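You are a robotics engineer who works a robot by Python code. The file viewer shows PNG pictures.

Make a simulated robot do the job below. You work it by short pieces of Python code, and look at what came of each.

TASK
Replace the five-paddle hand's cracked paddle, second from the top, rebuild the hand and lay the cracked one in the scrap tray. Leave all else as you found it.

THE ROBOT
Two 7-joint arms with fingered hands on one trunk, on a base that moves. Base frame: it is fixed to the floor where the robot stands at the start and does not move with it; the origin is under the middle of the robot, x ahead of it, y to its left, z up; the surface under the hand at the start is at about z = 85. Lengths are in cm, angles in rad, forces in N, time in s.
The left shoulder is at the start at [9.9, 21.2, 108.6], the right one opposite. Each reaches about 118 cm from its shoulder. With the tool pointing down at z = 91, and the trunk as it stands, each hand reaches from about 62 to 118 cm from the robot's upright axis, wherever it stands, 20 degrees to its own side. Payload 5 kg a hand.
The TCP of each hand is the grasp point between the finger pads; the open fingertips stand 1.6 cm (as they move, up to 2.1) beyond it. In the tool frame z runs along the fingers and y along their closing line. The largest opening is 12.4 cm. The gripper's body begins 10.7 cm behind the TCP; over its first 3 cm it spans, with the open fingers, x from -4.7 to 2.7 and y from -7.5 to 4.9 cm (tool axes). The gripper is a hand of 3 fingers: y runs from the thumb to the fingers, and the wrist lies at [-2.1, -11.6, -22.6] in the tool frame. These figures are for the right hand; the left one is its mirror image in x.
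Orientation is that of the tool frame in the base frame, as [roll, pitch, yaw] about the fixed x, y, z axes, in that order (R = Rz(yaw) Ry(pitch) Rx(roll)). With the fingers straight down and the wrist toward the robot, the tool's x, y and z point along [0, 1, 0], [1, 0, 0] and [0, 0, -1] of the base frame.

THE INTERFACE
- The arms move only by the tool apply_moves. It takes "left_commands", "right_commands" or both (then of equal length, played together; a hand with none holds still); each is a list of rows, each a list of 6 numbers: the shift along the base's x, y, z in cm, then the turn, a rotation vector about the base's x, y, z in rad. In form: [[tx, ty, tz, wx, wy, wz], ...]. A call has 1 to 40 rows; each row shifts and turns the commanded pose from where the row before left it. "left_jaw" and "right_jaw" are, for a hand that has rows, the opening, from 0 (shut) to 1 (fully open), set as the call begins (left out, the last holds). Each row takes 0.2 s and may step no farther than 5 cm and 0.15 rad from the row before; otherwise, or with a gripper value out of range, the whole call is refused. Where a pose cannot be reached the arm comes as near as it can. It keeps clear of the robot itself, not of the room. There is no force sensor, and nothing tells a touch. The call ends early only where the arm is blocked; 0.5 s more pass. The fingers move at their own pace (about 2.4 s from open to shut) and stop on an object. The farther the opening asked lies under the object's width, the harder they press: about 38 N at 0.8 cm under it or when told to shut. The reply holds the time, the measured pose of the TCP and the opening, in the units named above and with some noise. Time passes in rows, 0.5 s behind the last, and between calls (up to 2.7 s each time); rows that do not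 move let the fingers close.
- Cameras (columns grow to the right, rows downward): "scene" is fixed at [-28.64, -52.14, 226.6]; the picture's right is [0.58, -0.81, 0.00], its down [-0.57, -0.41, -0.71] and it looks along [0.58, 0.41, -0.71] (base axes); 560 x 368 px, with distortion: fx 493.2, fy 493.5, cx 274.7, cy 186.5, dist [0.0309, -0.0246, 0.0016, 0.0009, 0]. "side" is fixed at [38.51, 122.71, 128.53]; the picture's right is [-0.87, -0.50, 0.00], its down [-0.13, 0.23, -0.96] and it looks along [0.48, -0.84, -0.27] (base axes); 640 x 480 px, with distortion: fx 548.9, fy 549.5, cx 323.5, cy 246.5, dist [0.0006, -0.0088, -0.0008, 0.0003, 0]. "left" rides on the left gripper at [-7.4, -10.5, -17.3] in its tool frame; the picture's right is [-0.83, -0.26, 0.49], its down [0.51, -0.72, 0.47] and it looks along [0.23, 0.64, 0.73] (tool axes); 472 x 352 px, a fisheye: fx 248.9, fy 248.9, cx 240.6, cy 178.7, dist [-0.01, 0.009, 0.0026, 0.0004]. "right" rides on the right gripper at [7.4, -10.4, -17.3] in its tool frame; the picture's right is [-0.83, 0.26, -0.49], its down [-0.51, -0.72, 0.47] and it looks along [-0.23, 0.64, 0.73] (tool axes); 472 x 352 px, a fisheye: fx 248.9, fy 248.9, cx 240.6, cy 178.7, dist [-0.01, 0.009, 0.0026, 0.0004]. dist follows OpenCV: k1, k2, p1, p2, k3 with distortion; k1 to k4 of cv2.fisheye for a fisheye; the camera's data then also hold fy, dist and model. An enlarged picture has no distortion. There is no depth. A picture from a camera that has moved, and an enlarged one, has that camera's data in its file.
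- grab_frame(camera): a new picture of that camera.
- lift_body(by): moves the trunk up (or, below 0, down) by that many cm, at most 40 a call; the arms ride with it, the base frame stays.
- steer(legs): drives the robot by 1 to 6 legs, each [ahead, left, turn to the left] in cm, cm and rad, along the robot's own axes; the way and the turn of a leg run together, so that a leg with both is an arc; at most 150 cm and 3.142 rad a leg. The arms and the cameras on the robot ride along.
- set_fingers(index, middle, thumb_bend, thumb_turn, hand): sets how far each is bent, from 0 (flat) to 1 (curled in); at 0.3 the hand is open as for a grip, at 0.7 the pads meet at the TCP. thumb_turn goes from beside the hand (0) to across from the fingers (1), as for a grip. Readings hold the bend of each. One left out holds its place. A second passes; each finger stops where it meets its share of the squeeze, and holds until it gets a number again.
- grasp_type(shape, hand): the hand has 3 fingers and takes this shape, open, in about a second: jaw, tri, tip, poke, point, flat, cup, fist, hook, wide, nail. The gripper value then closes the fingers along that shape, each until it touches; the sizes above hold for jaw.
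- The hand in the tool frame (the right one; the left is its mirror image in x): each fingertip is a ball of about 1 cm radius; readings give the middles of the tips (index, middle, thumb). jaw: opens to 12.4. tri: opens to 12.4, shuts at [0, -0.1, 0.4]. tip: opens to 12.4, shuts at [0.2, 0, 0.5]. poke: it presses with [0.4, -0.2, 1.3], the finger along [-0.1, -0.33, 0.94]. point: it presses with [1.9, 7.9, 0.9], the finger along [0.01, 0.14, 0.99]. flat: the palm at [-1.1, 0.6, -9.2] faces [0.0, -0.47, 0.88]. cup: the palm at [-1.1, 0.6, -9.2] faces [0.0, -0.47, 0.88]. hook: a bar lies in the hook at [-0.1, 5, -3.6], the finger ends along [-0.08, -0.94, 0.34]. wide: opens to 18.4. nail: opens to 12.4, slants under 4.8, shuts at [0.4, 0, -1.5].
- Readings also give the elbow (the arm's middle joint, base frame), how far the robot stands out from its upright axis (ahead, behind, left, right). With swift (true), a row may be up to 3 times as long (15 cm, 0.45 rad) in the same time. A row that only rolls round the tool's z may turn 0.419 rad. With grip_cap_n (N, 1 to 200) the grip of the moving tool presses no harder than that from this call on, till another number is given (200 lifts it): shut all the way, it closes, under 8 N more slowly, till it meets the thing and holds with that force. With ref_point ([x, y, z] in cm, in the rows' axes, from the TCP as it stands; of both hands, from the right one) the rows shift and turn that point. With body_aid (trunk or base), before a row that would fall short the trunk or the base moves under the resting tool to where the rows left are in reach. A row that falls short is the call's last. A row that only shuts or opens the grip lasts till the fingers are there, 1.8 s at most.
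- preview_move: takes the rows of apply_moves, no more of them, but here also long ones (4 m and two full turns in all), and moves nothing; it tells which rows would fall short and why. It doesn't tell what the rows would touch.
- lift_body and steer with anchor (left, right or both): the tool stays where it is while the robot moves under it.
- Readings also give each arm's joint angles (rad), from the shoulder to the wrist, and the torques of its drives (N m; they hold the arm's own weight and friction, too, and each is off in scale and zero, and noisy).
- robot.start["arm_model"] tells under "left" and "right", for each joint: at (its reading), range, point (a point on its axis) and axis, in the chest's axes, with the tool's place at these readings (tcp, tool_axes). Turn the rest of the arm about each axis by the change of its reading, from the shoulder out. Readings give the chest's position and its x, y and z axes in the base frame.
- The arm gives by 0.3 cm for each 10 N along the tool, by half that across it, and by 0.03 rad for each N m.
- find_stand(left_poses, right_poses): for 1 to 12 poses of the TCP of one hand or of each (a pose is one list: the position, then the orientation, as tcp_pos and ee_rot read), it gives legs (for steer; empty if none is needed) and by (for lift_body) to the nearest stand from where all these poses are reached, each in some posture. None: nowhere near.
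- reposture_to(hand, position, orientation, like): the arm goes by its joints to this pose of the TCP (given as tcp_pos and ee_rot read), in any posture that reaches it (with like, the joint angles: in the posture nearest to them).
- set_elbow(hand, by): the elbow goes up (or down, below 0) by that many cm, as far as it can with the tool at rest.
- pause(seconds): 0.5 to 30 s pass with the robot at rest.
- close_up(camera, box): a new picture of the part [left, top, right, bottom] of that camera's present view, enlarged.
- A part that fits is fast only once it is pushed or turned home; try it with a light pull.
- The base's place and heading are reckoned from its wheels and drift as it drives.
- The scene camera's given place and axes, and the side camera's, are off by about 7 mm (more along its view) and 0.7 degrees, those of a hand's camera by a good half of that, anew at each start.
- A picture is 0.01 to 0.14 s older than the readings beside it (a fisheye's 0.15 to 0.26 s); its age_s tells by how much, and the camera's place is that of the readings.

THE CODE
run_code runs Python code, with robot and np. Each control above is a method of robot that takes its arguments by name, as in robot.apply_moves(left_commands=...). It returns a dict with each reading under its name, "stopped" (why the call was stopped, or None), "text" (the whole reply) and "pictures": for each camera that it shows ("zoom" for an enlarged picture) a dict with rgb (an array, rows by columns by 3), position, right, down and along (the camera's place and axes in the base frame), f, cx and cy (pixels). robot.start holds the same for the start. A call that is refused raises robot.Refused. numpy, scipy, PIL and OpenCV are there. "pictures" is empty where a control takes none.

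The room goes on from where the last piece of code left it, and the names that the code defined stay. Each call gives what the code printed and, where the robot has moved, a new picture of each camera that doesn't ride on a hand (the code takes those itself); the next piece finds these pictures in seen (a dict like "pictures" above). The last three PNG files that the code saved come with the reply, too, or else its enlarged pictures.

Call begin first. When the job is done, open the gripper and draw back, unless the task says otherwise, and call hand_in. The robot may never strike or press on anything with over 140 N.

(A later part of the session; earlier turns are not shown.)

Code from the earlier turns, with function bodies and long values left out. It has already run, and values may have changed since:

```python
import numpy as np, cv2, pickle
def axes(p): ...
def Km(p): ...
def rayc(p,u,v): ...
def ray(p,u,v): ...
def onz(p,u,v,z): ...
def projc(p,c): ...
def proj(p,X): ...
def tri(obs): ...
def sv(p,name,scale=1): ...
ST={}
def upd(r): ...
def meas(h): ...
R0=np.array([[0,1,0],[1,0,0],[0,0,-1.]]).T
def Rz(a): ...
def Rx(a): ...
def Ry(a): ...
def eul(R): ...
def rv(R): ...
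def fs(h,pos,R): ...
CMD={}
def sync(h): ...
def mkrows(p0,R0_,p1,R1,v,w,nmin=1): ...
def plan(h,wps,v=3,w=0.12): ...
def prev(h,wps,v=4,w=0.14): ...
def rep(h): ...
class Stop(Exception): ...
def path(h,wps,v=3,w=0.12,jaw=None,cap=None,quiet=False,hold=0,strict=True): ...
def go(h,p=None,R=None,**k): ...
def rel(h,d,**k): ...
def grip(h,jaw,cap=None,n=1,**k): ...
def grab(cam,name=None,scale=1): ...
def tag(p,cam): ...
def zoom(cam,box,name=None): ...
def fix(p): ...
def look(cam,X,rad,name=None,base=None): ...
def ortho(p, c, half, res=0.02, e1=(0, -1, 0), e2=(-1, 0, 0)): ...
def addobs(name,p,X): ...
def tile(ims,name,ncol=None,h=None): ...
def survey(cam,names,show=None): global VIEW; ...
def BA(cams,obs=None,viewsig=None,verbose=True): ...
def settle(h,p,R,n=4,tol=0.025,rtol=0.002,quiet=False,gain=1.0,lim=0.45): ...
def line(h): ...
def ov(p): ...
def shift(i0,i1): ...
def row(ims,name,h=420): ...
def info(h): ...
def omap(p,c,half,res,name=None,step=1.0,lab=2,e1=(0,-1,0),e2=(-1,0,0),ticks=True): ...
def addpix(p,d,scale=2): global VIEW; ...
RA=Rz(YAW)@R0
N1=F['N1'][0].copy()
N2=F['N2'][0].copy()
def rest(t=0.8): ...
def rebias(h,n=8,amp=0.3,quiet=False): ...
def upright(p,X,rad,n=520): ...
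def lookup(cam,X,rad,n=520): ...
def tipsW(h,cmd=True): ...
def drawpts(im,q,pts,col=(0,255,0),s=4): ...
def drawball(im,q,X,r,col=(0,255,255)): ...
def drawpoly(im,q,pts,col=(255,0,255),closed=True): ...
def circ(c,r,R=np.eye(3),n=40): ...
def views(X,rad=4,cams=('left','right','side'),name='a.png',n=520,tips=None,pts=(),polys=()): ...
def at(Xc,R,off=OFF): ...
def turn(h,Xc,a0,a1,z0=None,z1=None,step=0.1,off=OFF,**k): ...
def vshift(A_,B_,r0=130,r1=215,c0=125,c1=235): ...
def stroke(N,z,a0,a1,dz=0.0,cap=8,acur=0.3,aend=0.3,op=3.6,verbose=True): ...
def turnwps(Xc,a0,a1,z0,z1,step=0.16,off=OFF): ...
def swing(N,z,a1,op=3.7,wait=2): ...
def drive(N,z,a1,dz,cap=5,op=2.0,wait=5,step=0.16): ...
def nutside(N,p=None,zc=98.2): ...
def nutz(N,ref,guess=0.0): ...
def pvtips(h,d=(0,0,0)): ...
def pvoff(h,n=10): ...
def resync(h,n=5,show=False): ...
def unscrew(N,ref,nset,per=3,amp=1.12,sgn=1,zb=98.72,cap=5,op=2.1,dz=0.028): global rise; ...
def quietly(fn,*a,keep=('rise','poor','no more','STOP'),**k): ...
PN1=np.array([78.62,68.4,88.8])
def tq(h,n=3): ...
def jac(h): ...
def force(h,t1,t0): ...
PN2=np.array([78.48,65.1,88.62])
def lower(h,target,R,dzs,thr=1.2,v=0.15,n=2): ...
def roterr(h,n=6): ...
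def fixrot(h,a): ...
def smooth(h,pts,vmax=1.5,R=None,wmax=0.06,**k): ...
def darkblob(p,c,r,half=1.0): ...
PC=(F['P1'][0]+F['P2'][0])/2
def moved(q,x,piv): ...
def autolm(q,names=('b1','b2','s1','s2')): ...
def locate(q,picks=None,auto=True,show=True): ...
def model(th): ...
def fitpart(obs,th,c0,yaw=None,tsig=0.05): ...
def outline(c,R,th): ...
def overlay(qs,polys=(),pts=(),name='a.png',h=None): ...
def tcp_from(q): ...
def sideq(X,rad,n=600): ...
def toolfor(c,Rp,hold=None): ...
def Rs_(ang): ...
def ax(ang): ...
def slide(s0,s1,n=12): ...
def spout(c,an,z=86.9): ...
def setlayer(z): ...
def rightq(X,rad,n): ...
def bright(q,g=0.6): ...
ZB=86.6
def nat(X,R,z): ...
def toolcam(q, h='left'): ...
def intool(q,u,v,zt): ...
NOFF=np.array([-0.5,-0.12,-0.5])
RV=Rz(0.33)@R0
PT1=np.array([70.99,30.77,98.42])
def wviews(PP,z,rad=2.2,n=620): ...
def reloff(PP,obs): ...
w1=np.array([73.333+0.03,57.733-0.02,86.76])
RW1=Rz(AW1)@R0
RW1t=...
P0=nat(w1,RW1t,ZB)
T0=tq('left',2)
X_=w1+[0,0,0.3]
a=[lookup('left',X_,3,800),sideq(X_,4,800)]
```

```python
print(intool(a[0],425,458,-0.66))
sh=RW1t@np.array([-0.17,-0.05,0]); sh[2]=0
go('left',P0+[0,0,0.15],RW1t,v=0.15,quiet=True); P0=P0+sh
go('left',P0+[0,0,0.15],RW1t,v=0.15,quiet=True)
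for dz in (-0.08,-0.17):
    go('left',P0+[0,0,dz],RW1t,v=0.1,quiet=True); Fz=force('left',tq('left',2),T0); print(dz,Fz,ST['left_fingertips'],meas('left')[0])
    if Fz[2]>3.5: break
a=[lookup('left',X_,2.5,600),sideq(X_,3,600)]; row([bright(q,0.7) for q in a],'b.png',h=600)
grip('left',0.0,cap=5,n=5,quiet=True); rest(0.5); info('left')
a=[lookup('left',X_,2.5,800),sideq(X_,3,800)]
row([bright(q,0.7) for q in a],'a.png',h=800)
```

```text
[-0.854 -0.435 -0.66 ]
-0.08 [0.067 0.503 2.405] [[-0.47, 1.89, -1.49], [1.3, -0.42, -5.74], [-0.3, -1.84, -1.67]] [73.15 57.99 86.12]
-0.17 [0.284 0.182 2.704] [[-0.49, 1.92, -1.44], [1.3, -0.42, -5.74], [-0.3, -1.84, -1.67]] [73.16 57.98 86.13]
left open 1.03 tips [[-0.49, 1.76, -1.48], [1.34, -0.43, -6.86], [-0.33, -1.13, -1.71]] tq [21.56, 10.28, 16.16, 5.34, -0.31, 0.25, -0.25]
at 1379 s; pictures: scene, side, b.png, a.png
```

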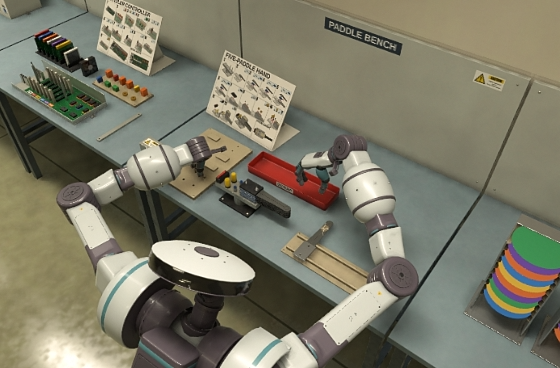

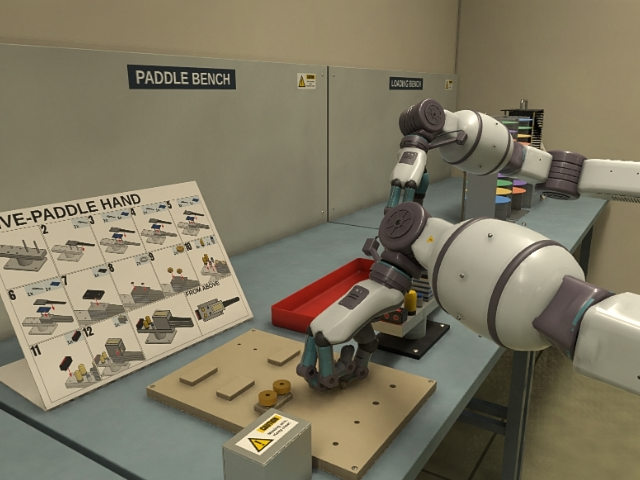

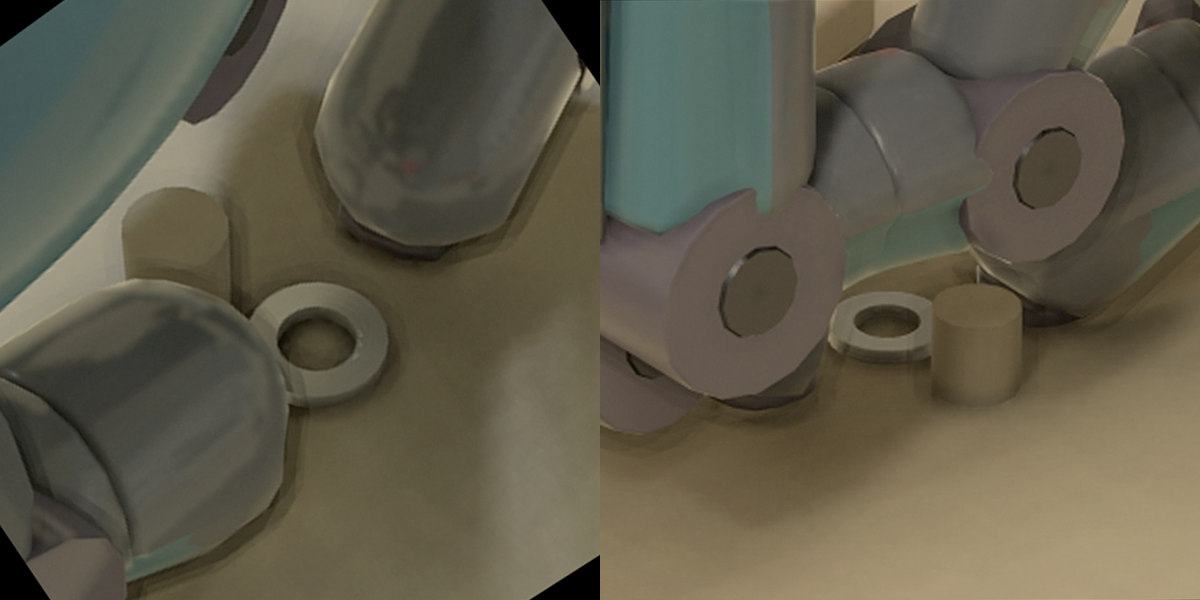

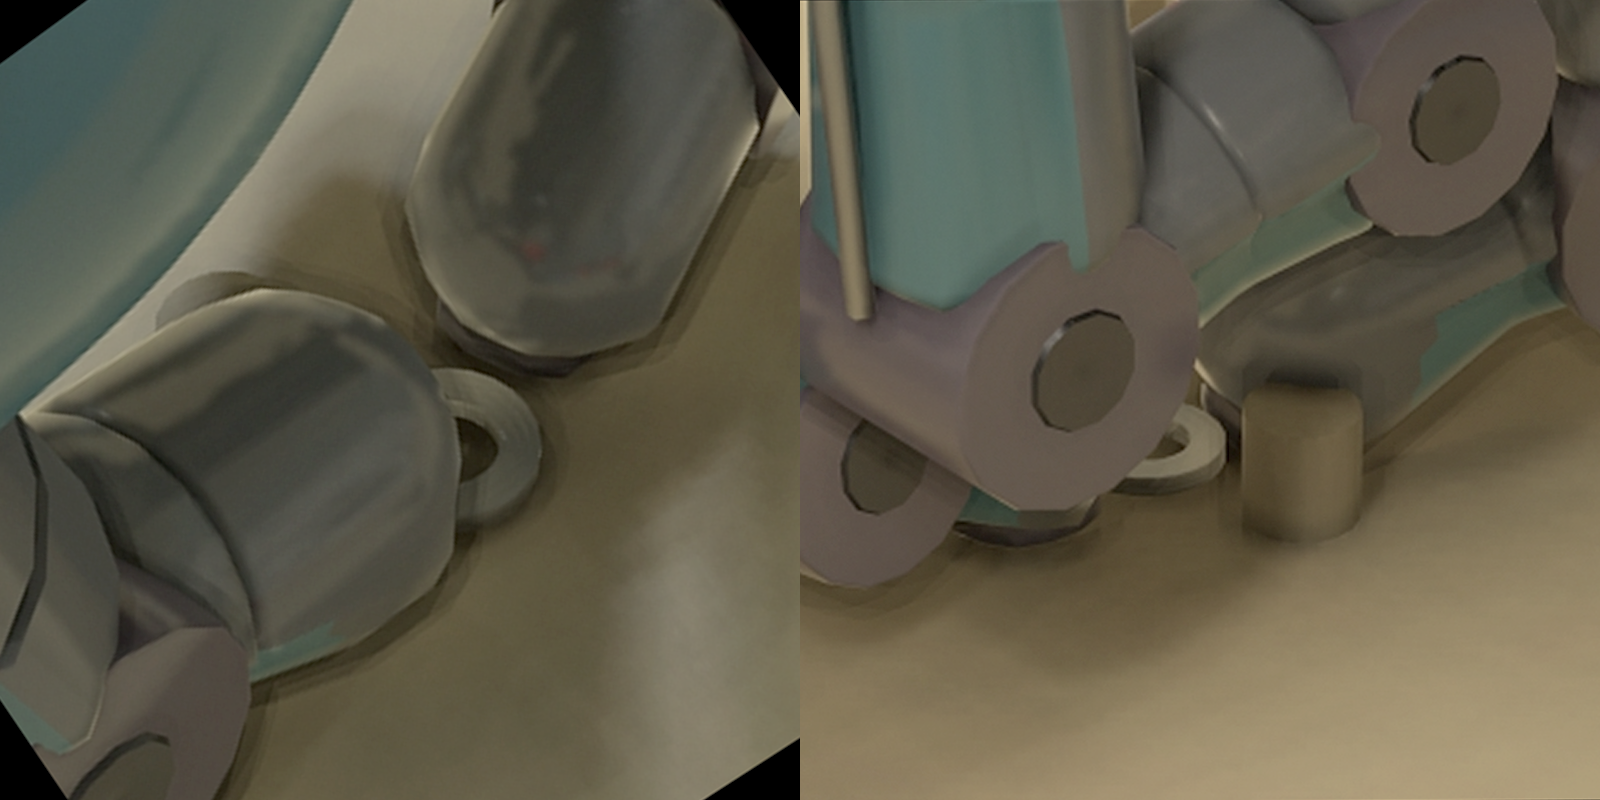

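```python
for i in range(3):
    rel('left',[0,0,0.05],v=0.05,quiet=True); rest(0.5); print(force('left',tq('left',1),T0),ST['left_opening'],ST['left_fingertips'])
    if ST['left_opening']<0.62: break
a=[lookup('left',X_,2.5,800),sideq(X_,3,800)]
row([bright(q,0.7) for q in a],'a.png',h=800)
```

```text
[ 0.655 -0.587  0.511] 0.82 [[-0.5, 1.51, -1.67], [1.29, -0.42, -6.5], [-0.33, -0.99, -1.73]]
[ 0.385 -0.146 -0.124] 0.81 [[-0.5, 1.51, -1.67], [1.29, -0.42, -6.5], [-0.33, -0.99, -1.73]]
[ 0.478 -0.07   0.064] 0.81 [[-0.5, 1.51, -1.67], [1.29, -0.42, -6.5], [-0.33, -0.99, -1.73]]
at 1383 s; pictures: scene, side, a.png
```

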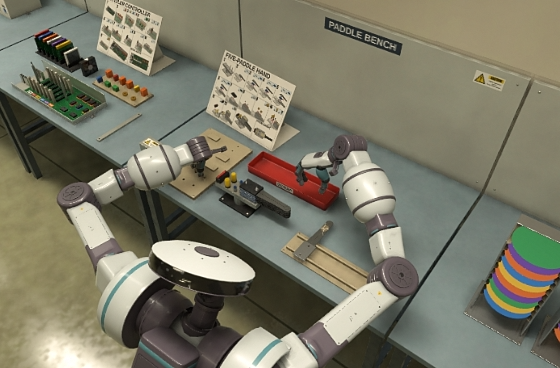

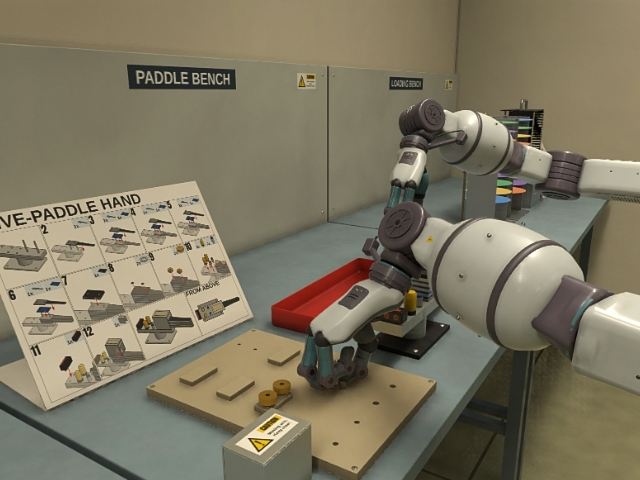

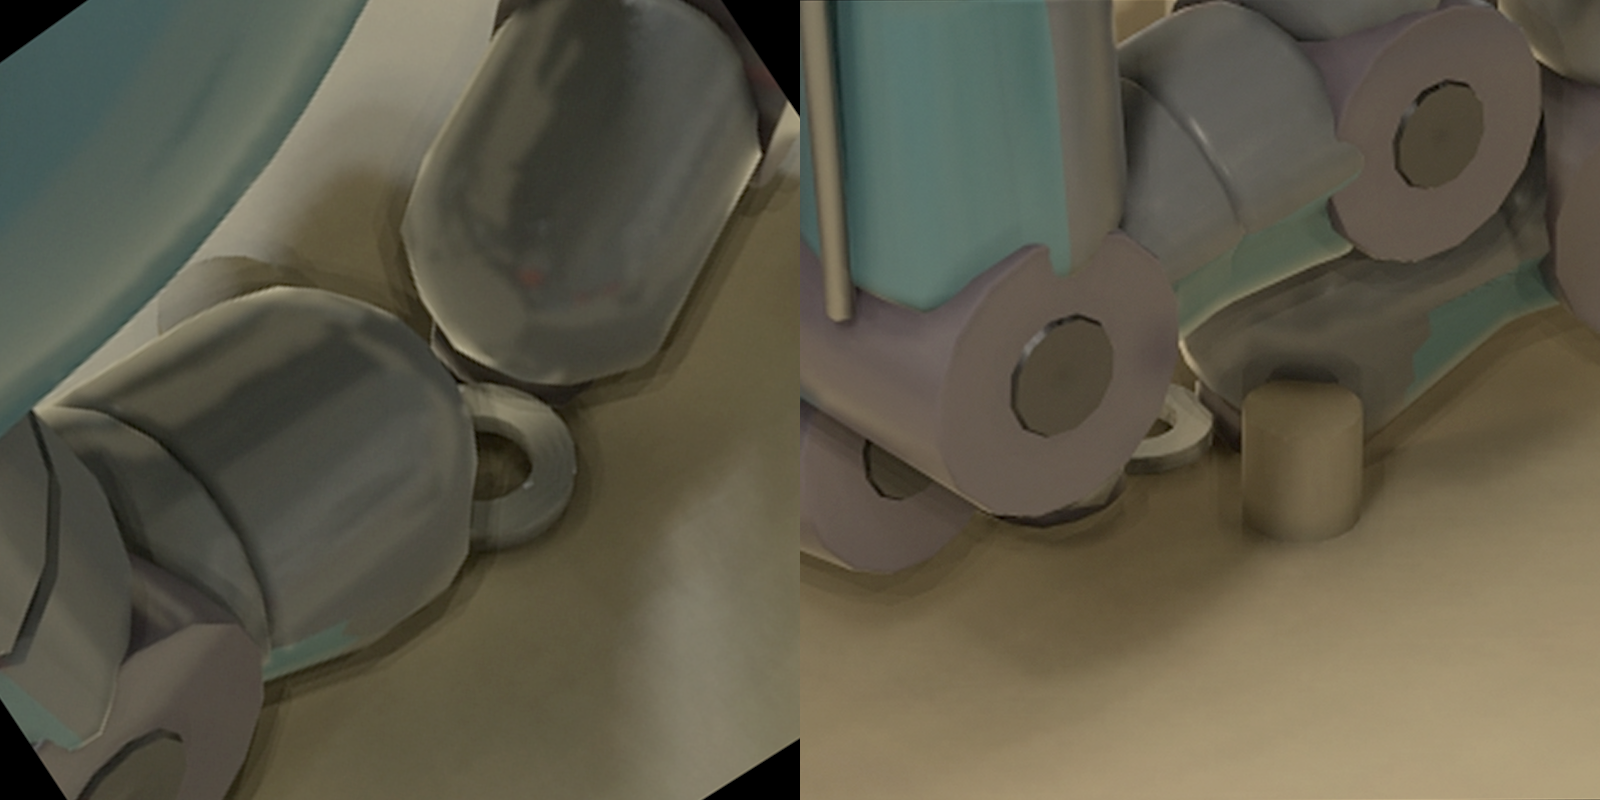

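```python
rel('left',[0,0,1.6],v=0.8,quiet=True); rest(0.5); info('left')
X_=CMD['left'][0]+RW1@NOFF+[0,0,-0.3]
a=[lookup('left',X_,2.5,800),sideq(X_,3,800)]
row([bright(q,0.7) for q in a],'a.png',h=800)
```

```text
left open 0.81 tips [[-0.5, 1.51, -1.67], [1.29, -0.42, -6.5], [-0.33, -0.99, -1.73]] tq [23.64, 11.77, 18.08, 4.1, -1.33, 0.27, -0.06]
at 1384 s; pictures: scene, side, a.png
```

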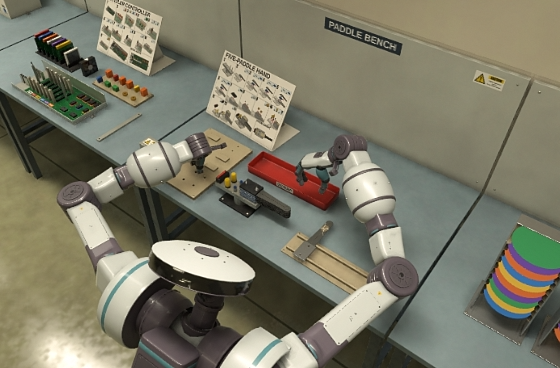

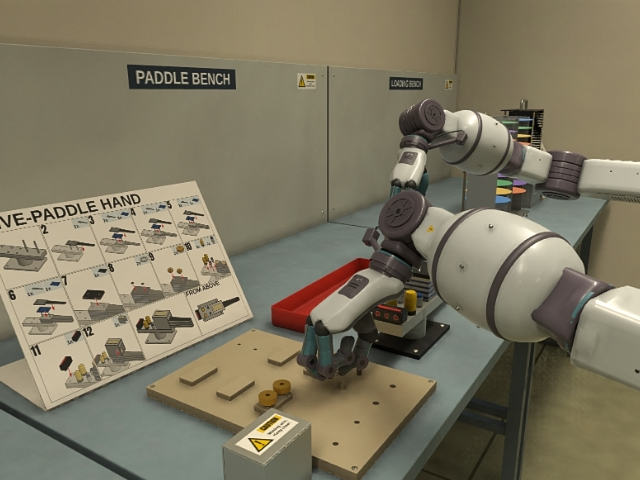

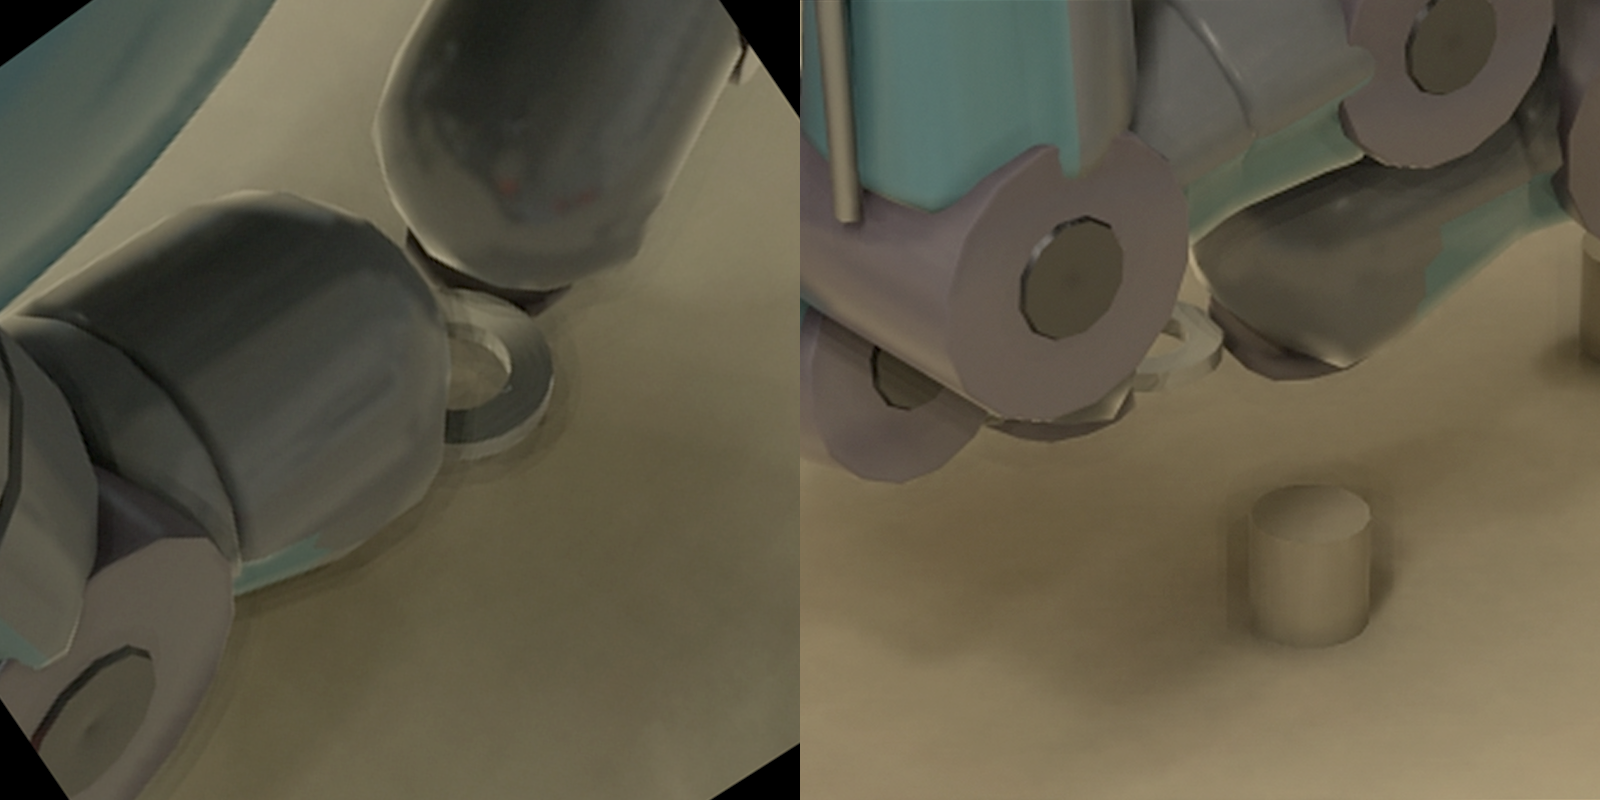

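```python
NOFF=np.array([-0.74,0.2,-0.55]); PP=PT1
RVt=RV@(RW1.T@RW1t)
smooth('left',[[73.5,56,101.0],nat(PP,RVt,100.4),nat(PP,RVt,98.9)],vmax=2.0,R=[Rz(0.7-0.33)@RVt,RVt,RVt],wmax=0.08,quiet=True); rest(0.6); resync('left',show=True); info('left')
a=wviews(PP,98.6)
```

```text
resync left [ 0.007  0.021 -0.063]
left open 0.52 tips [[-0.44, 1.43, -1.44], [1.31, -0.24, -6.82], [-0.33, -0.99, -1.73]] tq [25.66, 6.22, 16.35, 2.13, -1.14, 0.64, -0.06]
at 1392 s; pictures: scene, side, a.png
```

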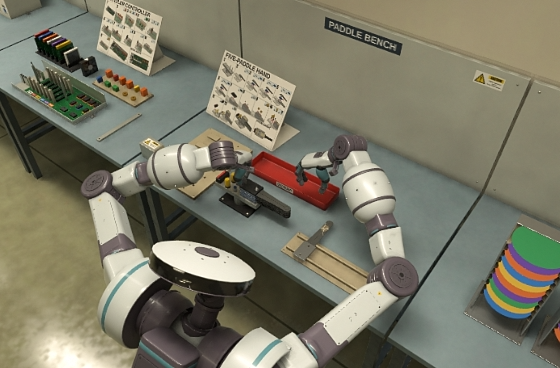

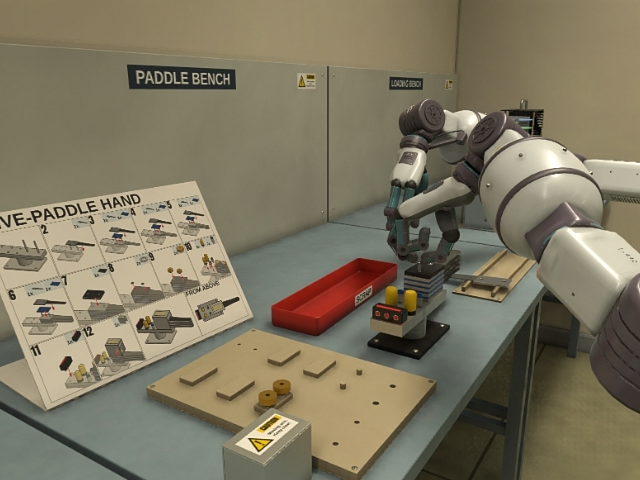

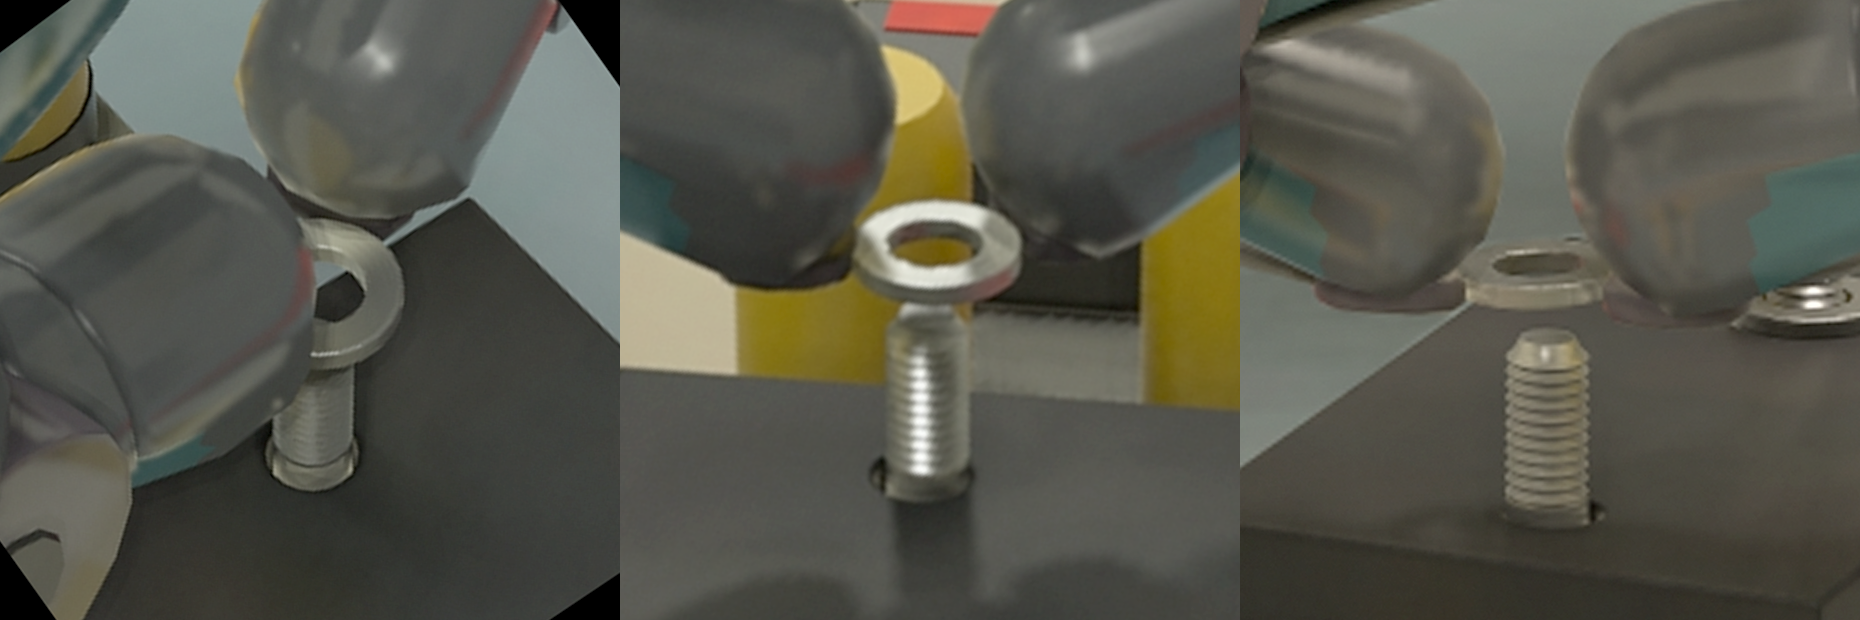

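```python
d_=reloff(PP,[(a[0],(319,287),(314,340)),(a[1],(317,243),(307.5,310)),(a[2],(296,261),(308,335))])
go('left',CMD['left'][0]-d_+[0,0,0.24],RVt,v=0.08,quiet=True); rest(0.6)
a=wviews(PP,98.4,rad=1.8)
```

```text
offset [0.071 0.025 0.543] resid px [ 0.587 -0.396  0.855 -0.639  1.484  0.842] tip px [array([309.5  , 324.547]), array([306.35, 316.6 ]), array([308.604, 334.922])]
at 1394 s; pictures: scene, side, a.png
```

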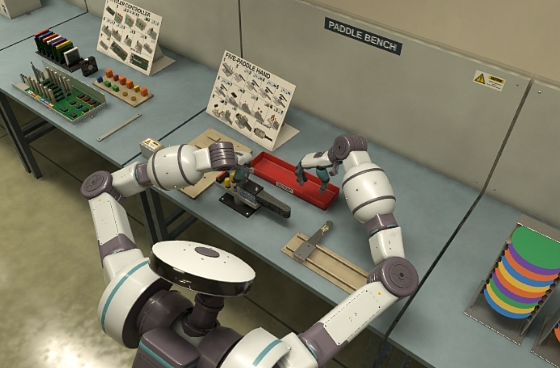

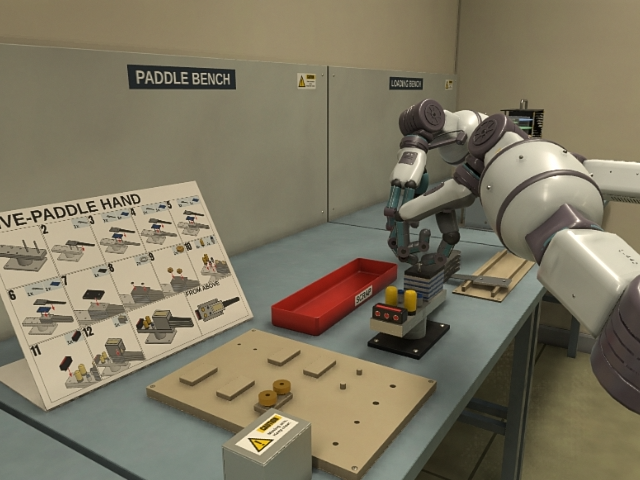

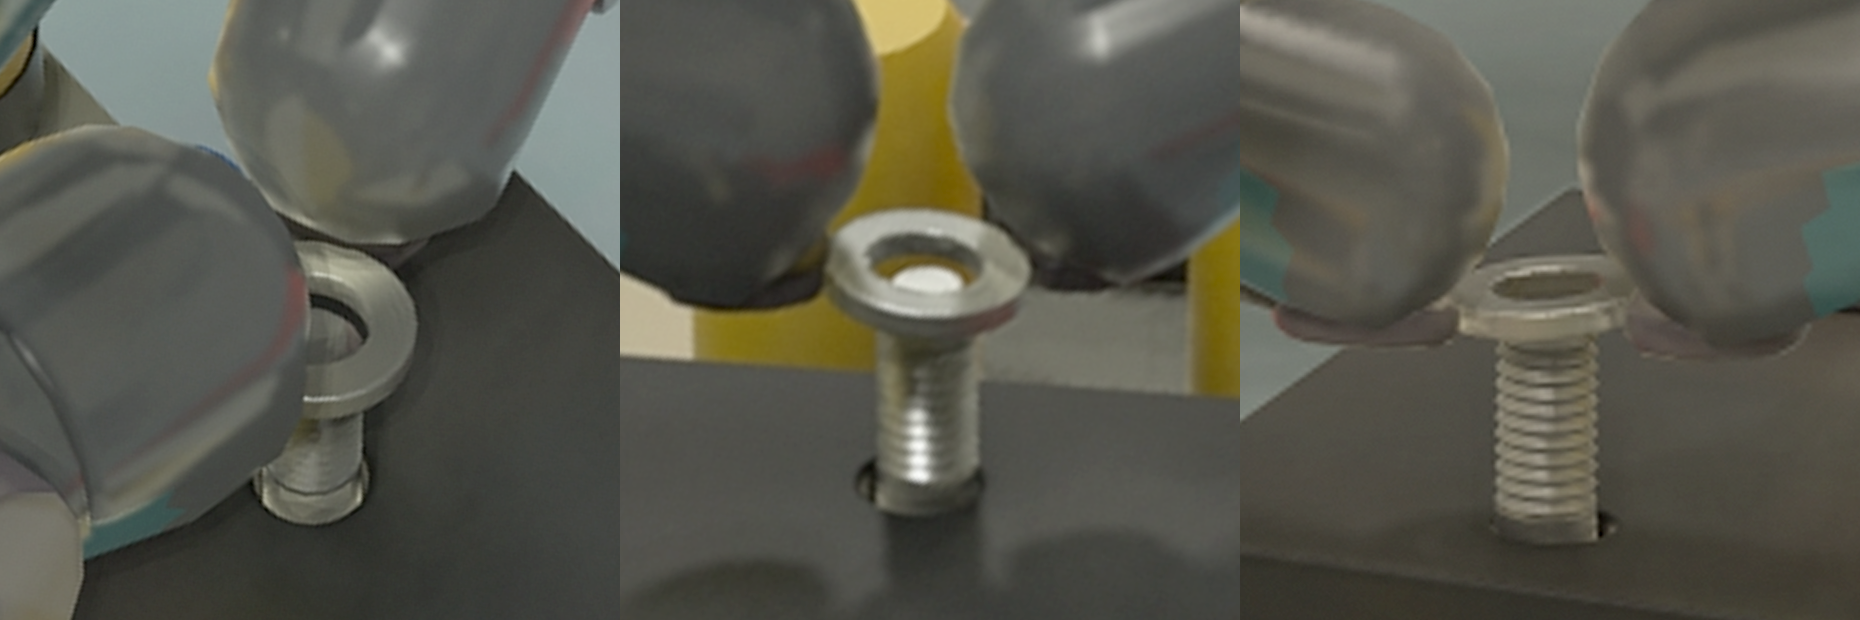

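```python
pW=CMD['left'][0].copy()
r_=lower('left',pW,RVt,(-0.15,-0.3,-0.45,-0.6),thr=0.9,v=0.05,n=1); print(r_); info('left')
a=wviews(PP,98.1,rad=1.8)
```

```text
dz -0.15 F [ 0.132  0.257 -0.484] meas z 97.93
dz -0.3 F [ 0.507  0.865 -0.312] meas z 97.79
dz -0.45 F [0.506 0.107 0.078] meas z 97.58
dz -0.6 F [ 0.32   1.133 -0.149] meas z 97.45
None
left open 0.4 tips [[-0.61, 1.41, -1.38], [1.25, -0.32, -6.93], [-0.29, -0.99, -1.69]] tq [25.28, 5.86, 16.6, 2.38, -0.97, 0.9, -0.06]
at 1400 s; pictures: scene, side, a.png
```

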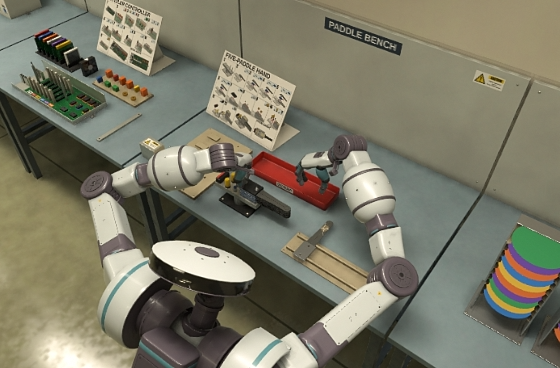

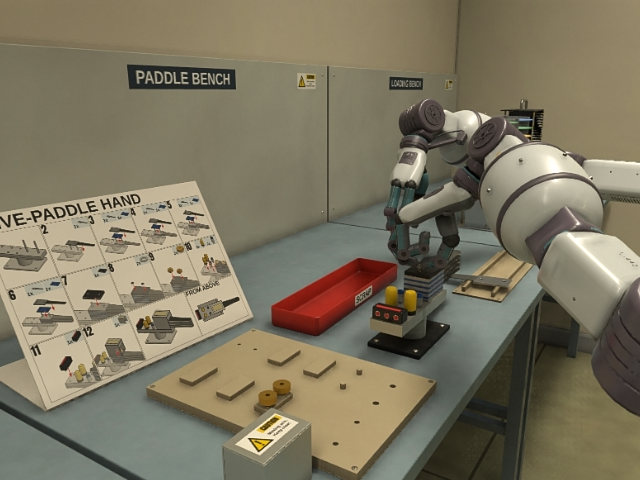

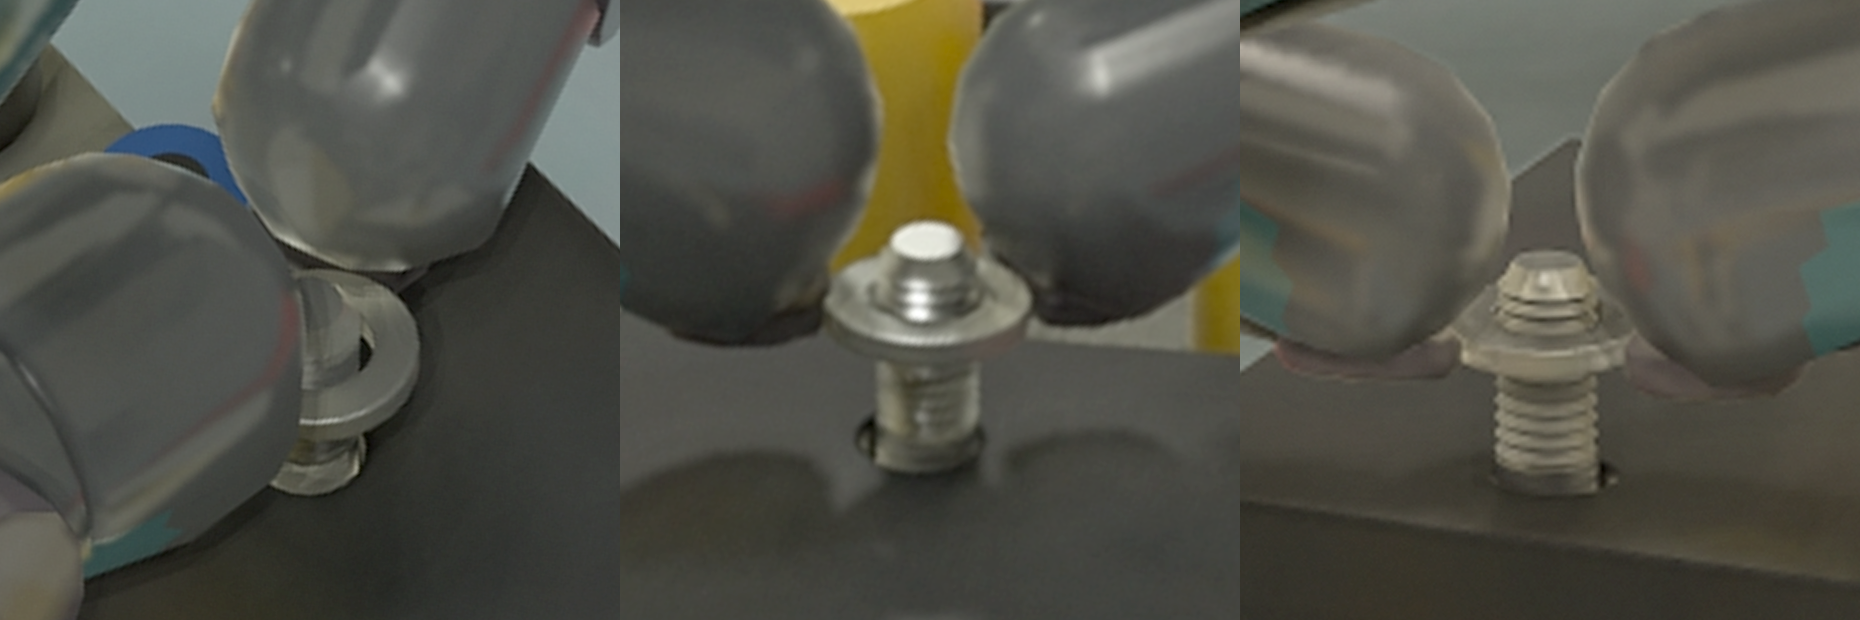

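```python
grip('left',1.3/12.4,cap=5,n=4,quiet=True); rest(0.5)
rel('left',[0,0,4],v=0.8,quiet=True)
smooth('left',[[76,56,102.0]],vmax=2.5,R=RA,wmax=0.08,quiet=True)
upd(robot.grasp_type(shape='tip',hand='left'))
print(PN1,PN2,N1,N2)
go('left',at([PN2[0],PN2[1],96],RA),RA,v=2,jaw=3.9/12.4,quiet=True); rest(0.6); info('left')
X_=[PC[0],PC[1],97.5]
row([rightq(X_,4.5,700),sideq(X_,4.5,700)],'b.png',h=700)
X_=(np.array(PN1)+np.array(PN2))/2; X_=np.array([X_[0],X_[1],88.3])
a=[lookup('left',X_,4,800),sideq(X_,4,800)]
overlay(a,pts=[[PN1[0],PN1[1],88.5],[PN2[0],PN2[1],88.5]])
```

```text
[78.62 68.4  88.62] [78.48 65.1  88.68] [70.975 30.784 98.48 ] [70.758 25.689 98.462]
left open 3.88 tips [[-0.09, 2.56, 0.38], [1.27, -0.36, -5.88], [0.04, -2.82, 0.35]] tq [23.96, 11.97, 18.17, 5.42, -0.02, 1.33, -0.06]
at 1410 s; pictures: scene, side, b.png, a.png
```

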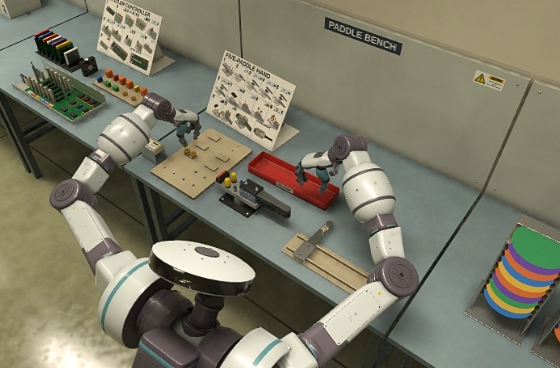

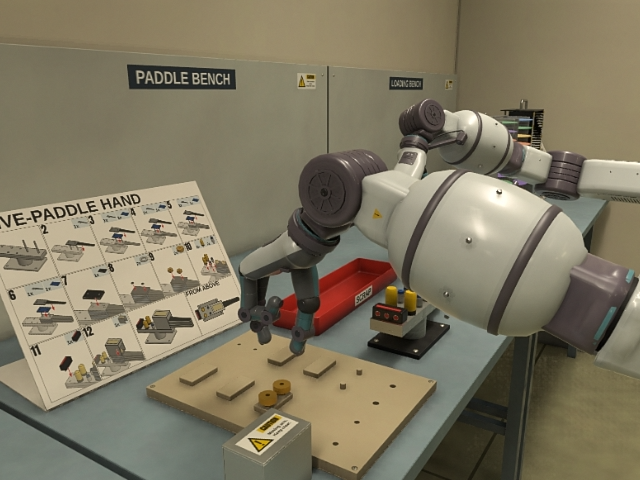

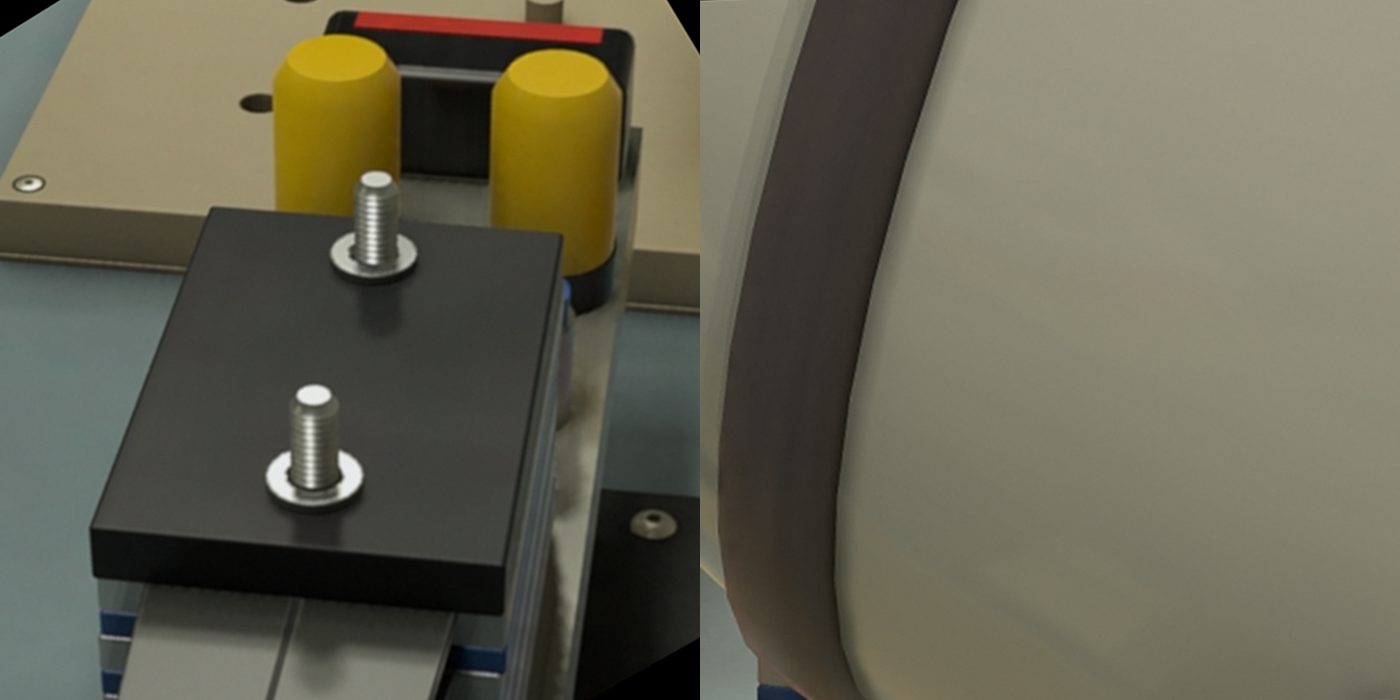

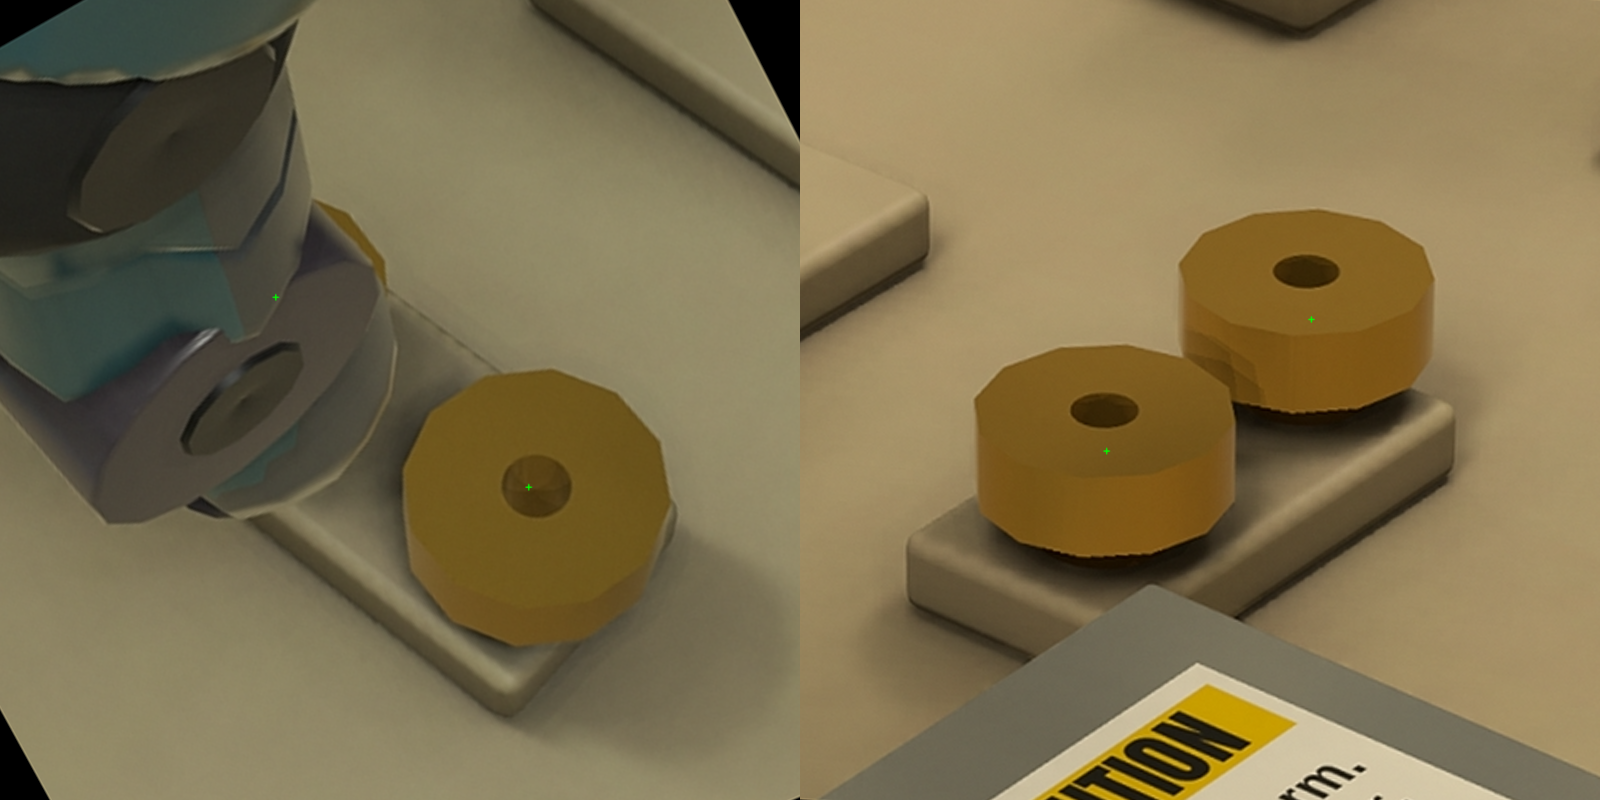

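```python
print(tri([(a[0],537,486),(a[1],506,271)]))
c_=onz(a[0],537,486,88.55); print(c_,onz(a[1],506,271,88.55),onz(a[1],304,410,88.55))
for uv in [(552,370),(613,391),(660,440),(670,500),(403,480),(425,420),(483,380)]:
    v=onz(a[0],*uv,88.55)-c_; print(round(np.degrees(np.arctan2(v[1],v[0]))%30,1),round(np.linalg.norm(v),2),end='; ')
go('left',at([PN2[0],PN2[1],91.5],RA),RA,v=1.2,quiet=True); rest(0.5); resync('left',show=True)
go('left',at([PN2[0],PN2[1],88.7],RA),RA,v=0.5,quiet=True); rest(0.6); info('left')
X_=np.array([PN2[0],PN2[1],88.3])
a=[lookup('left',X_,3.5,800),sideq(X_,4,800)]
overlay(a,pts=[[PN2[0],PN2[1],88.5]])
```

```text
(array([78.495, 64.979, 88.921]), array([0.13, 0.13]))
[78.518 65.024 88.55 ] [79.034 64.401 88.55 ] [79.052 67.851 88.55 ]
0.1 1.3; 1.5 1.31; 0.5 1.32; 1.3 1.3; 5.2 1.31; 4.3 1.31; 1.5 1.28; resync left [0.009 0.062 0.077]
left open 3.72 tips [[-0.11, 2.9, 0.57], [1.22, -0.38, -5.68], [-0.01, -2.97, 0.36]] tq [23.41, 15.45, 18.7, 4.84, 0.02, 1.31, -0.05]
at 1414 s; pictures: scene, side, a.png
```

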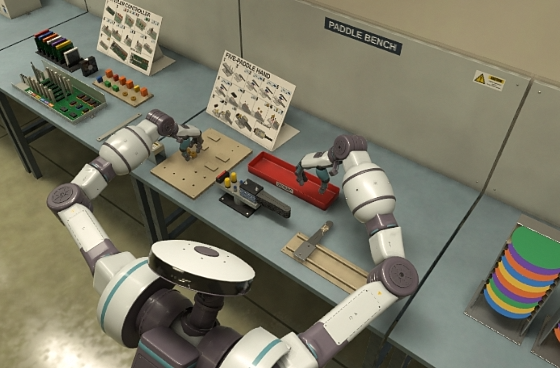

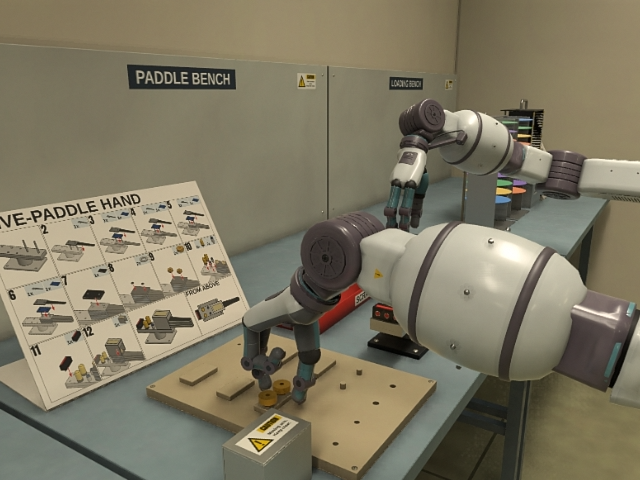

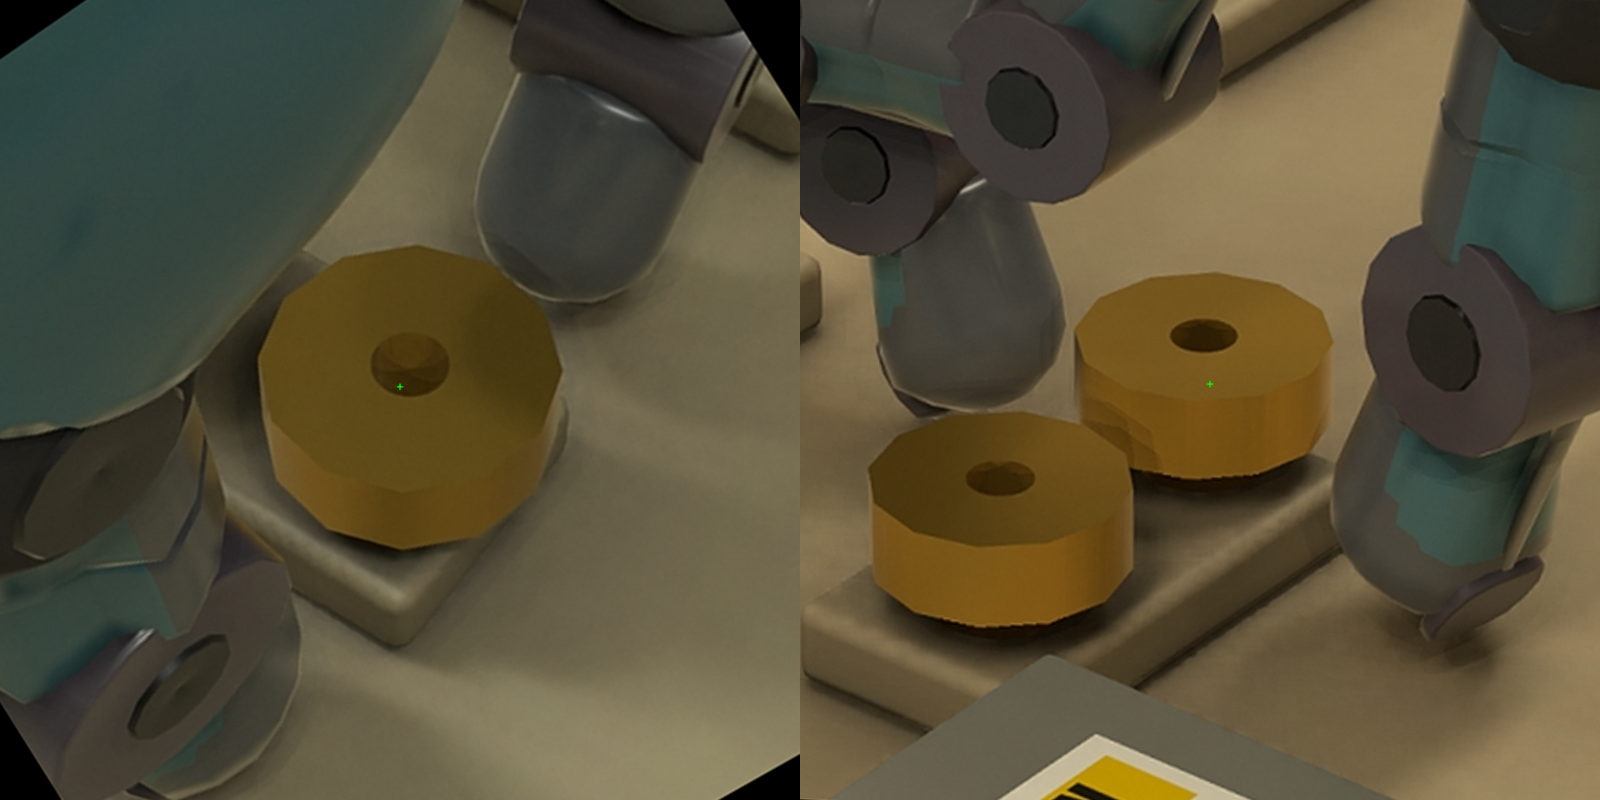

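```python
print(intool(a[0],410,364,0.0),intool(a[0],410,364,-0.1))
RN2=Rz(0.288)@R0
Xn=np.array([78.5,65.05,88.7])
path('left',[(at(Xn,Rz(t)@R0),Rz(t)@R0) for t in (0.05,0.13,0.21,0.288)],quiet=True); rest(0.5); resync('left',show=True); go('left',at(Xn,RN2),RN2,v=0.2,quiet=True)
grip('left',0.0,cap=6,n=5,quiet=True); rest(0.5); info('left')
a=[lookup('left',X_,3,600),sideq(X_,3.5,600)]; row(a,'b.png',h=600)
rel('left',[0,0,2],v=0.6,quiet=True); rest(0.5); info('left')
X_=X_+[0,0,2]; a=[lookup('left',X_,3,600),sideq(X_,3.5,600)]; row(a,'a.png',h=600)
```

```text
[-0.269 -0.039  0.   ] [-0.311 -0.098 -0.1  ]
resync left [ 0.009 -0.011 -0.003]
left open 2.09 tips [[-0.25, 2.01, 0.48], [1.21, -0.3, -7.09], [-0.01, -2.03, 0.38]] tq [22.91, 15.72, 18.83, 4.72, -0.34, 0.82, -0.1]
left open 2.36 tips [[-0.25, 2.01, 0.48], [1.28, -0.36, -6.62], [0.04, -2.12, 0.32]] tq [23.47, 14.44, 18.85, 4.94, -0.51, 1.33, -0.05]
at 1421 s; pictures: scene, side, b.png, a.png
```

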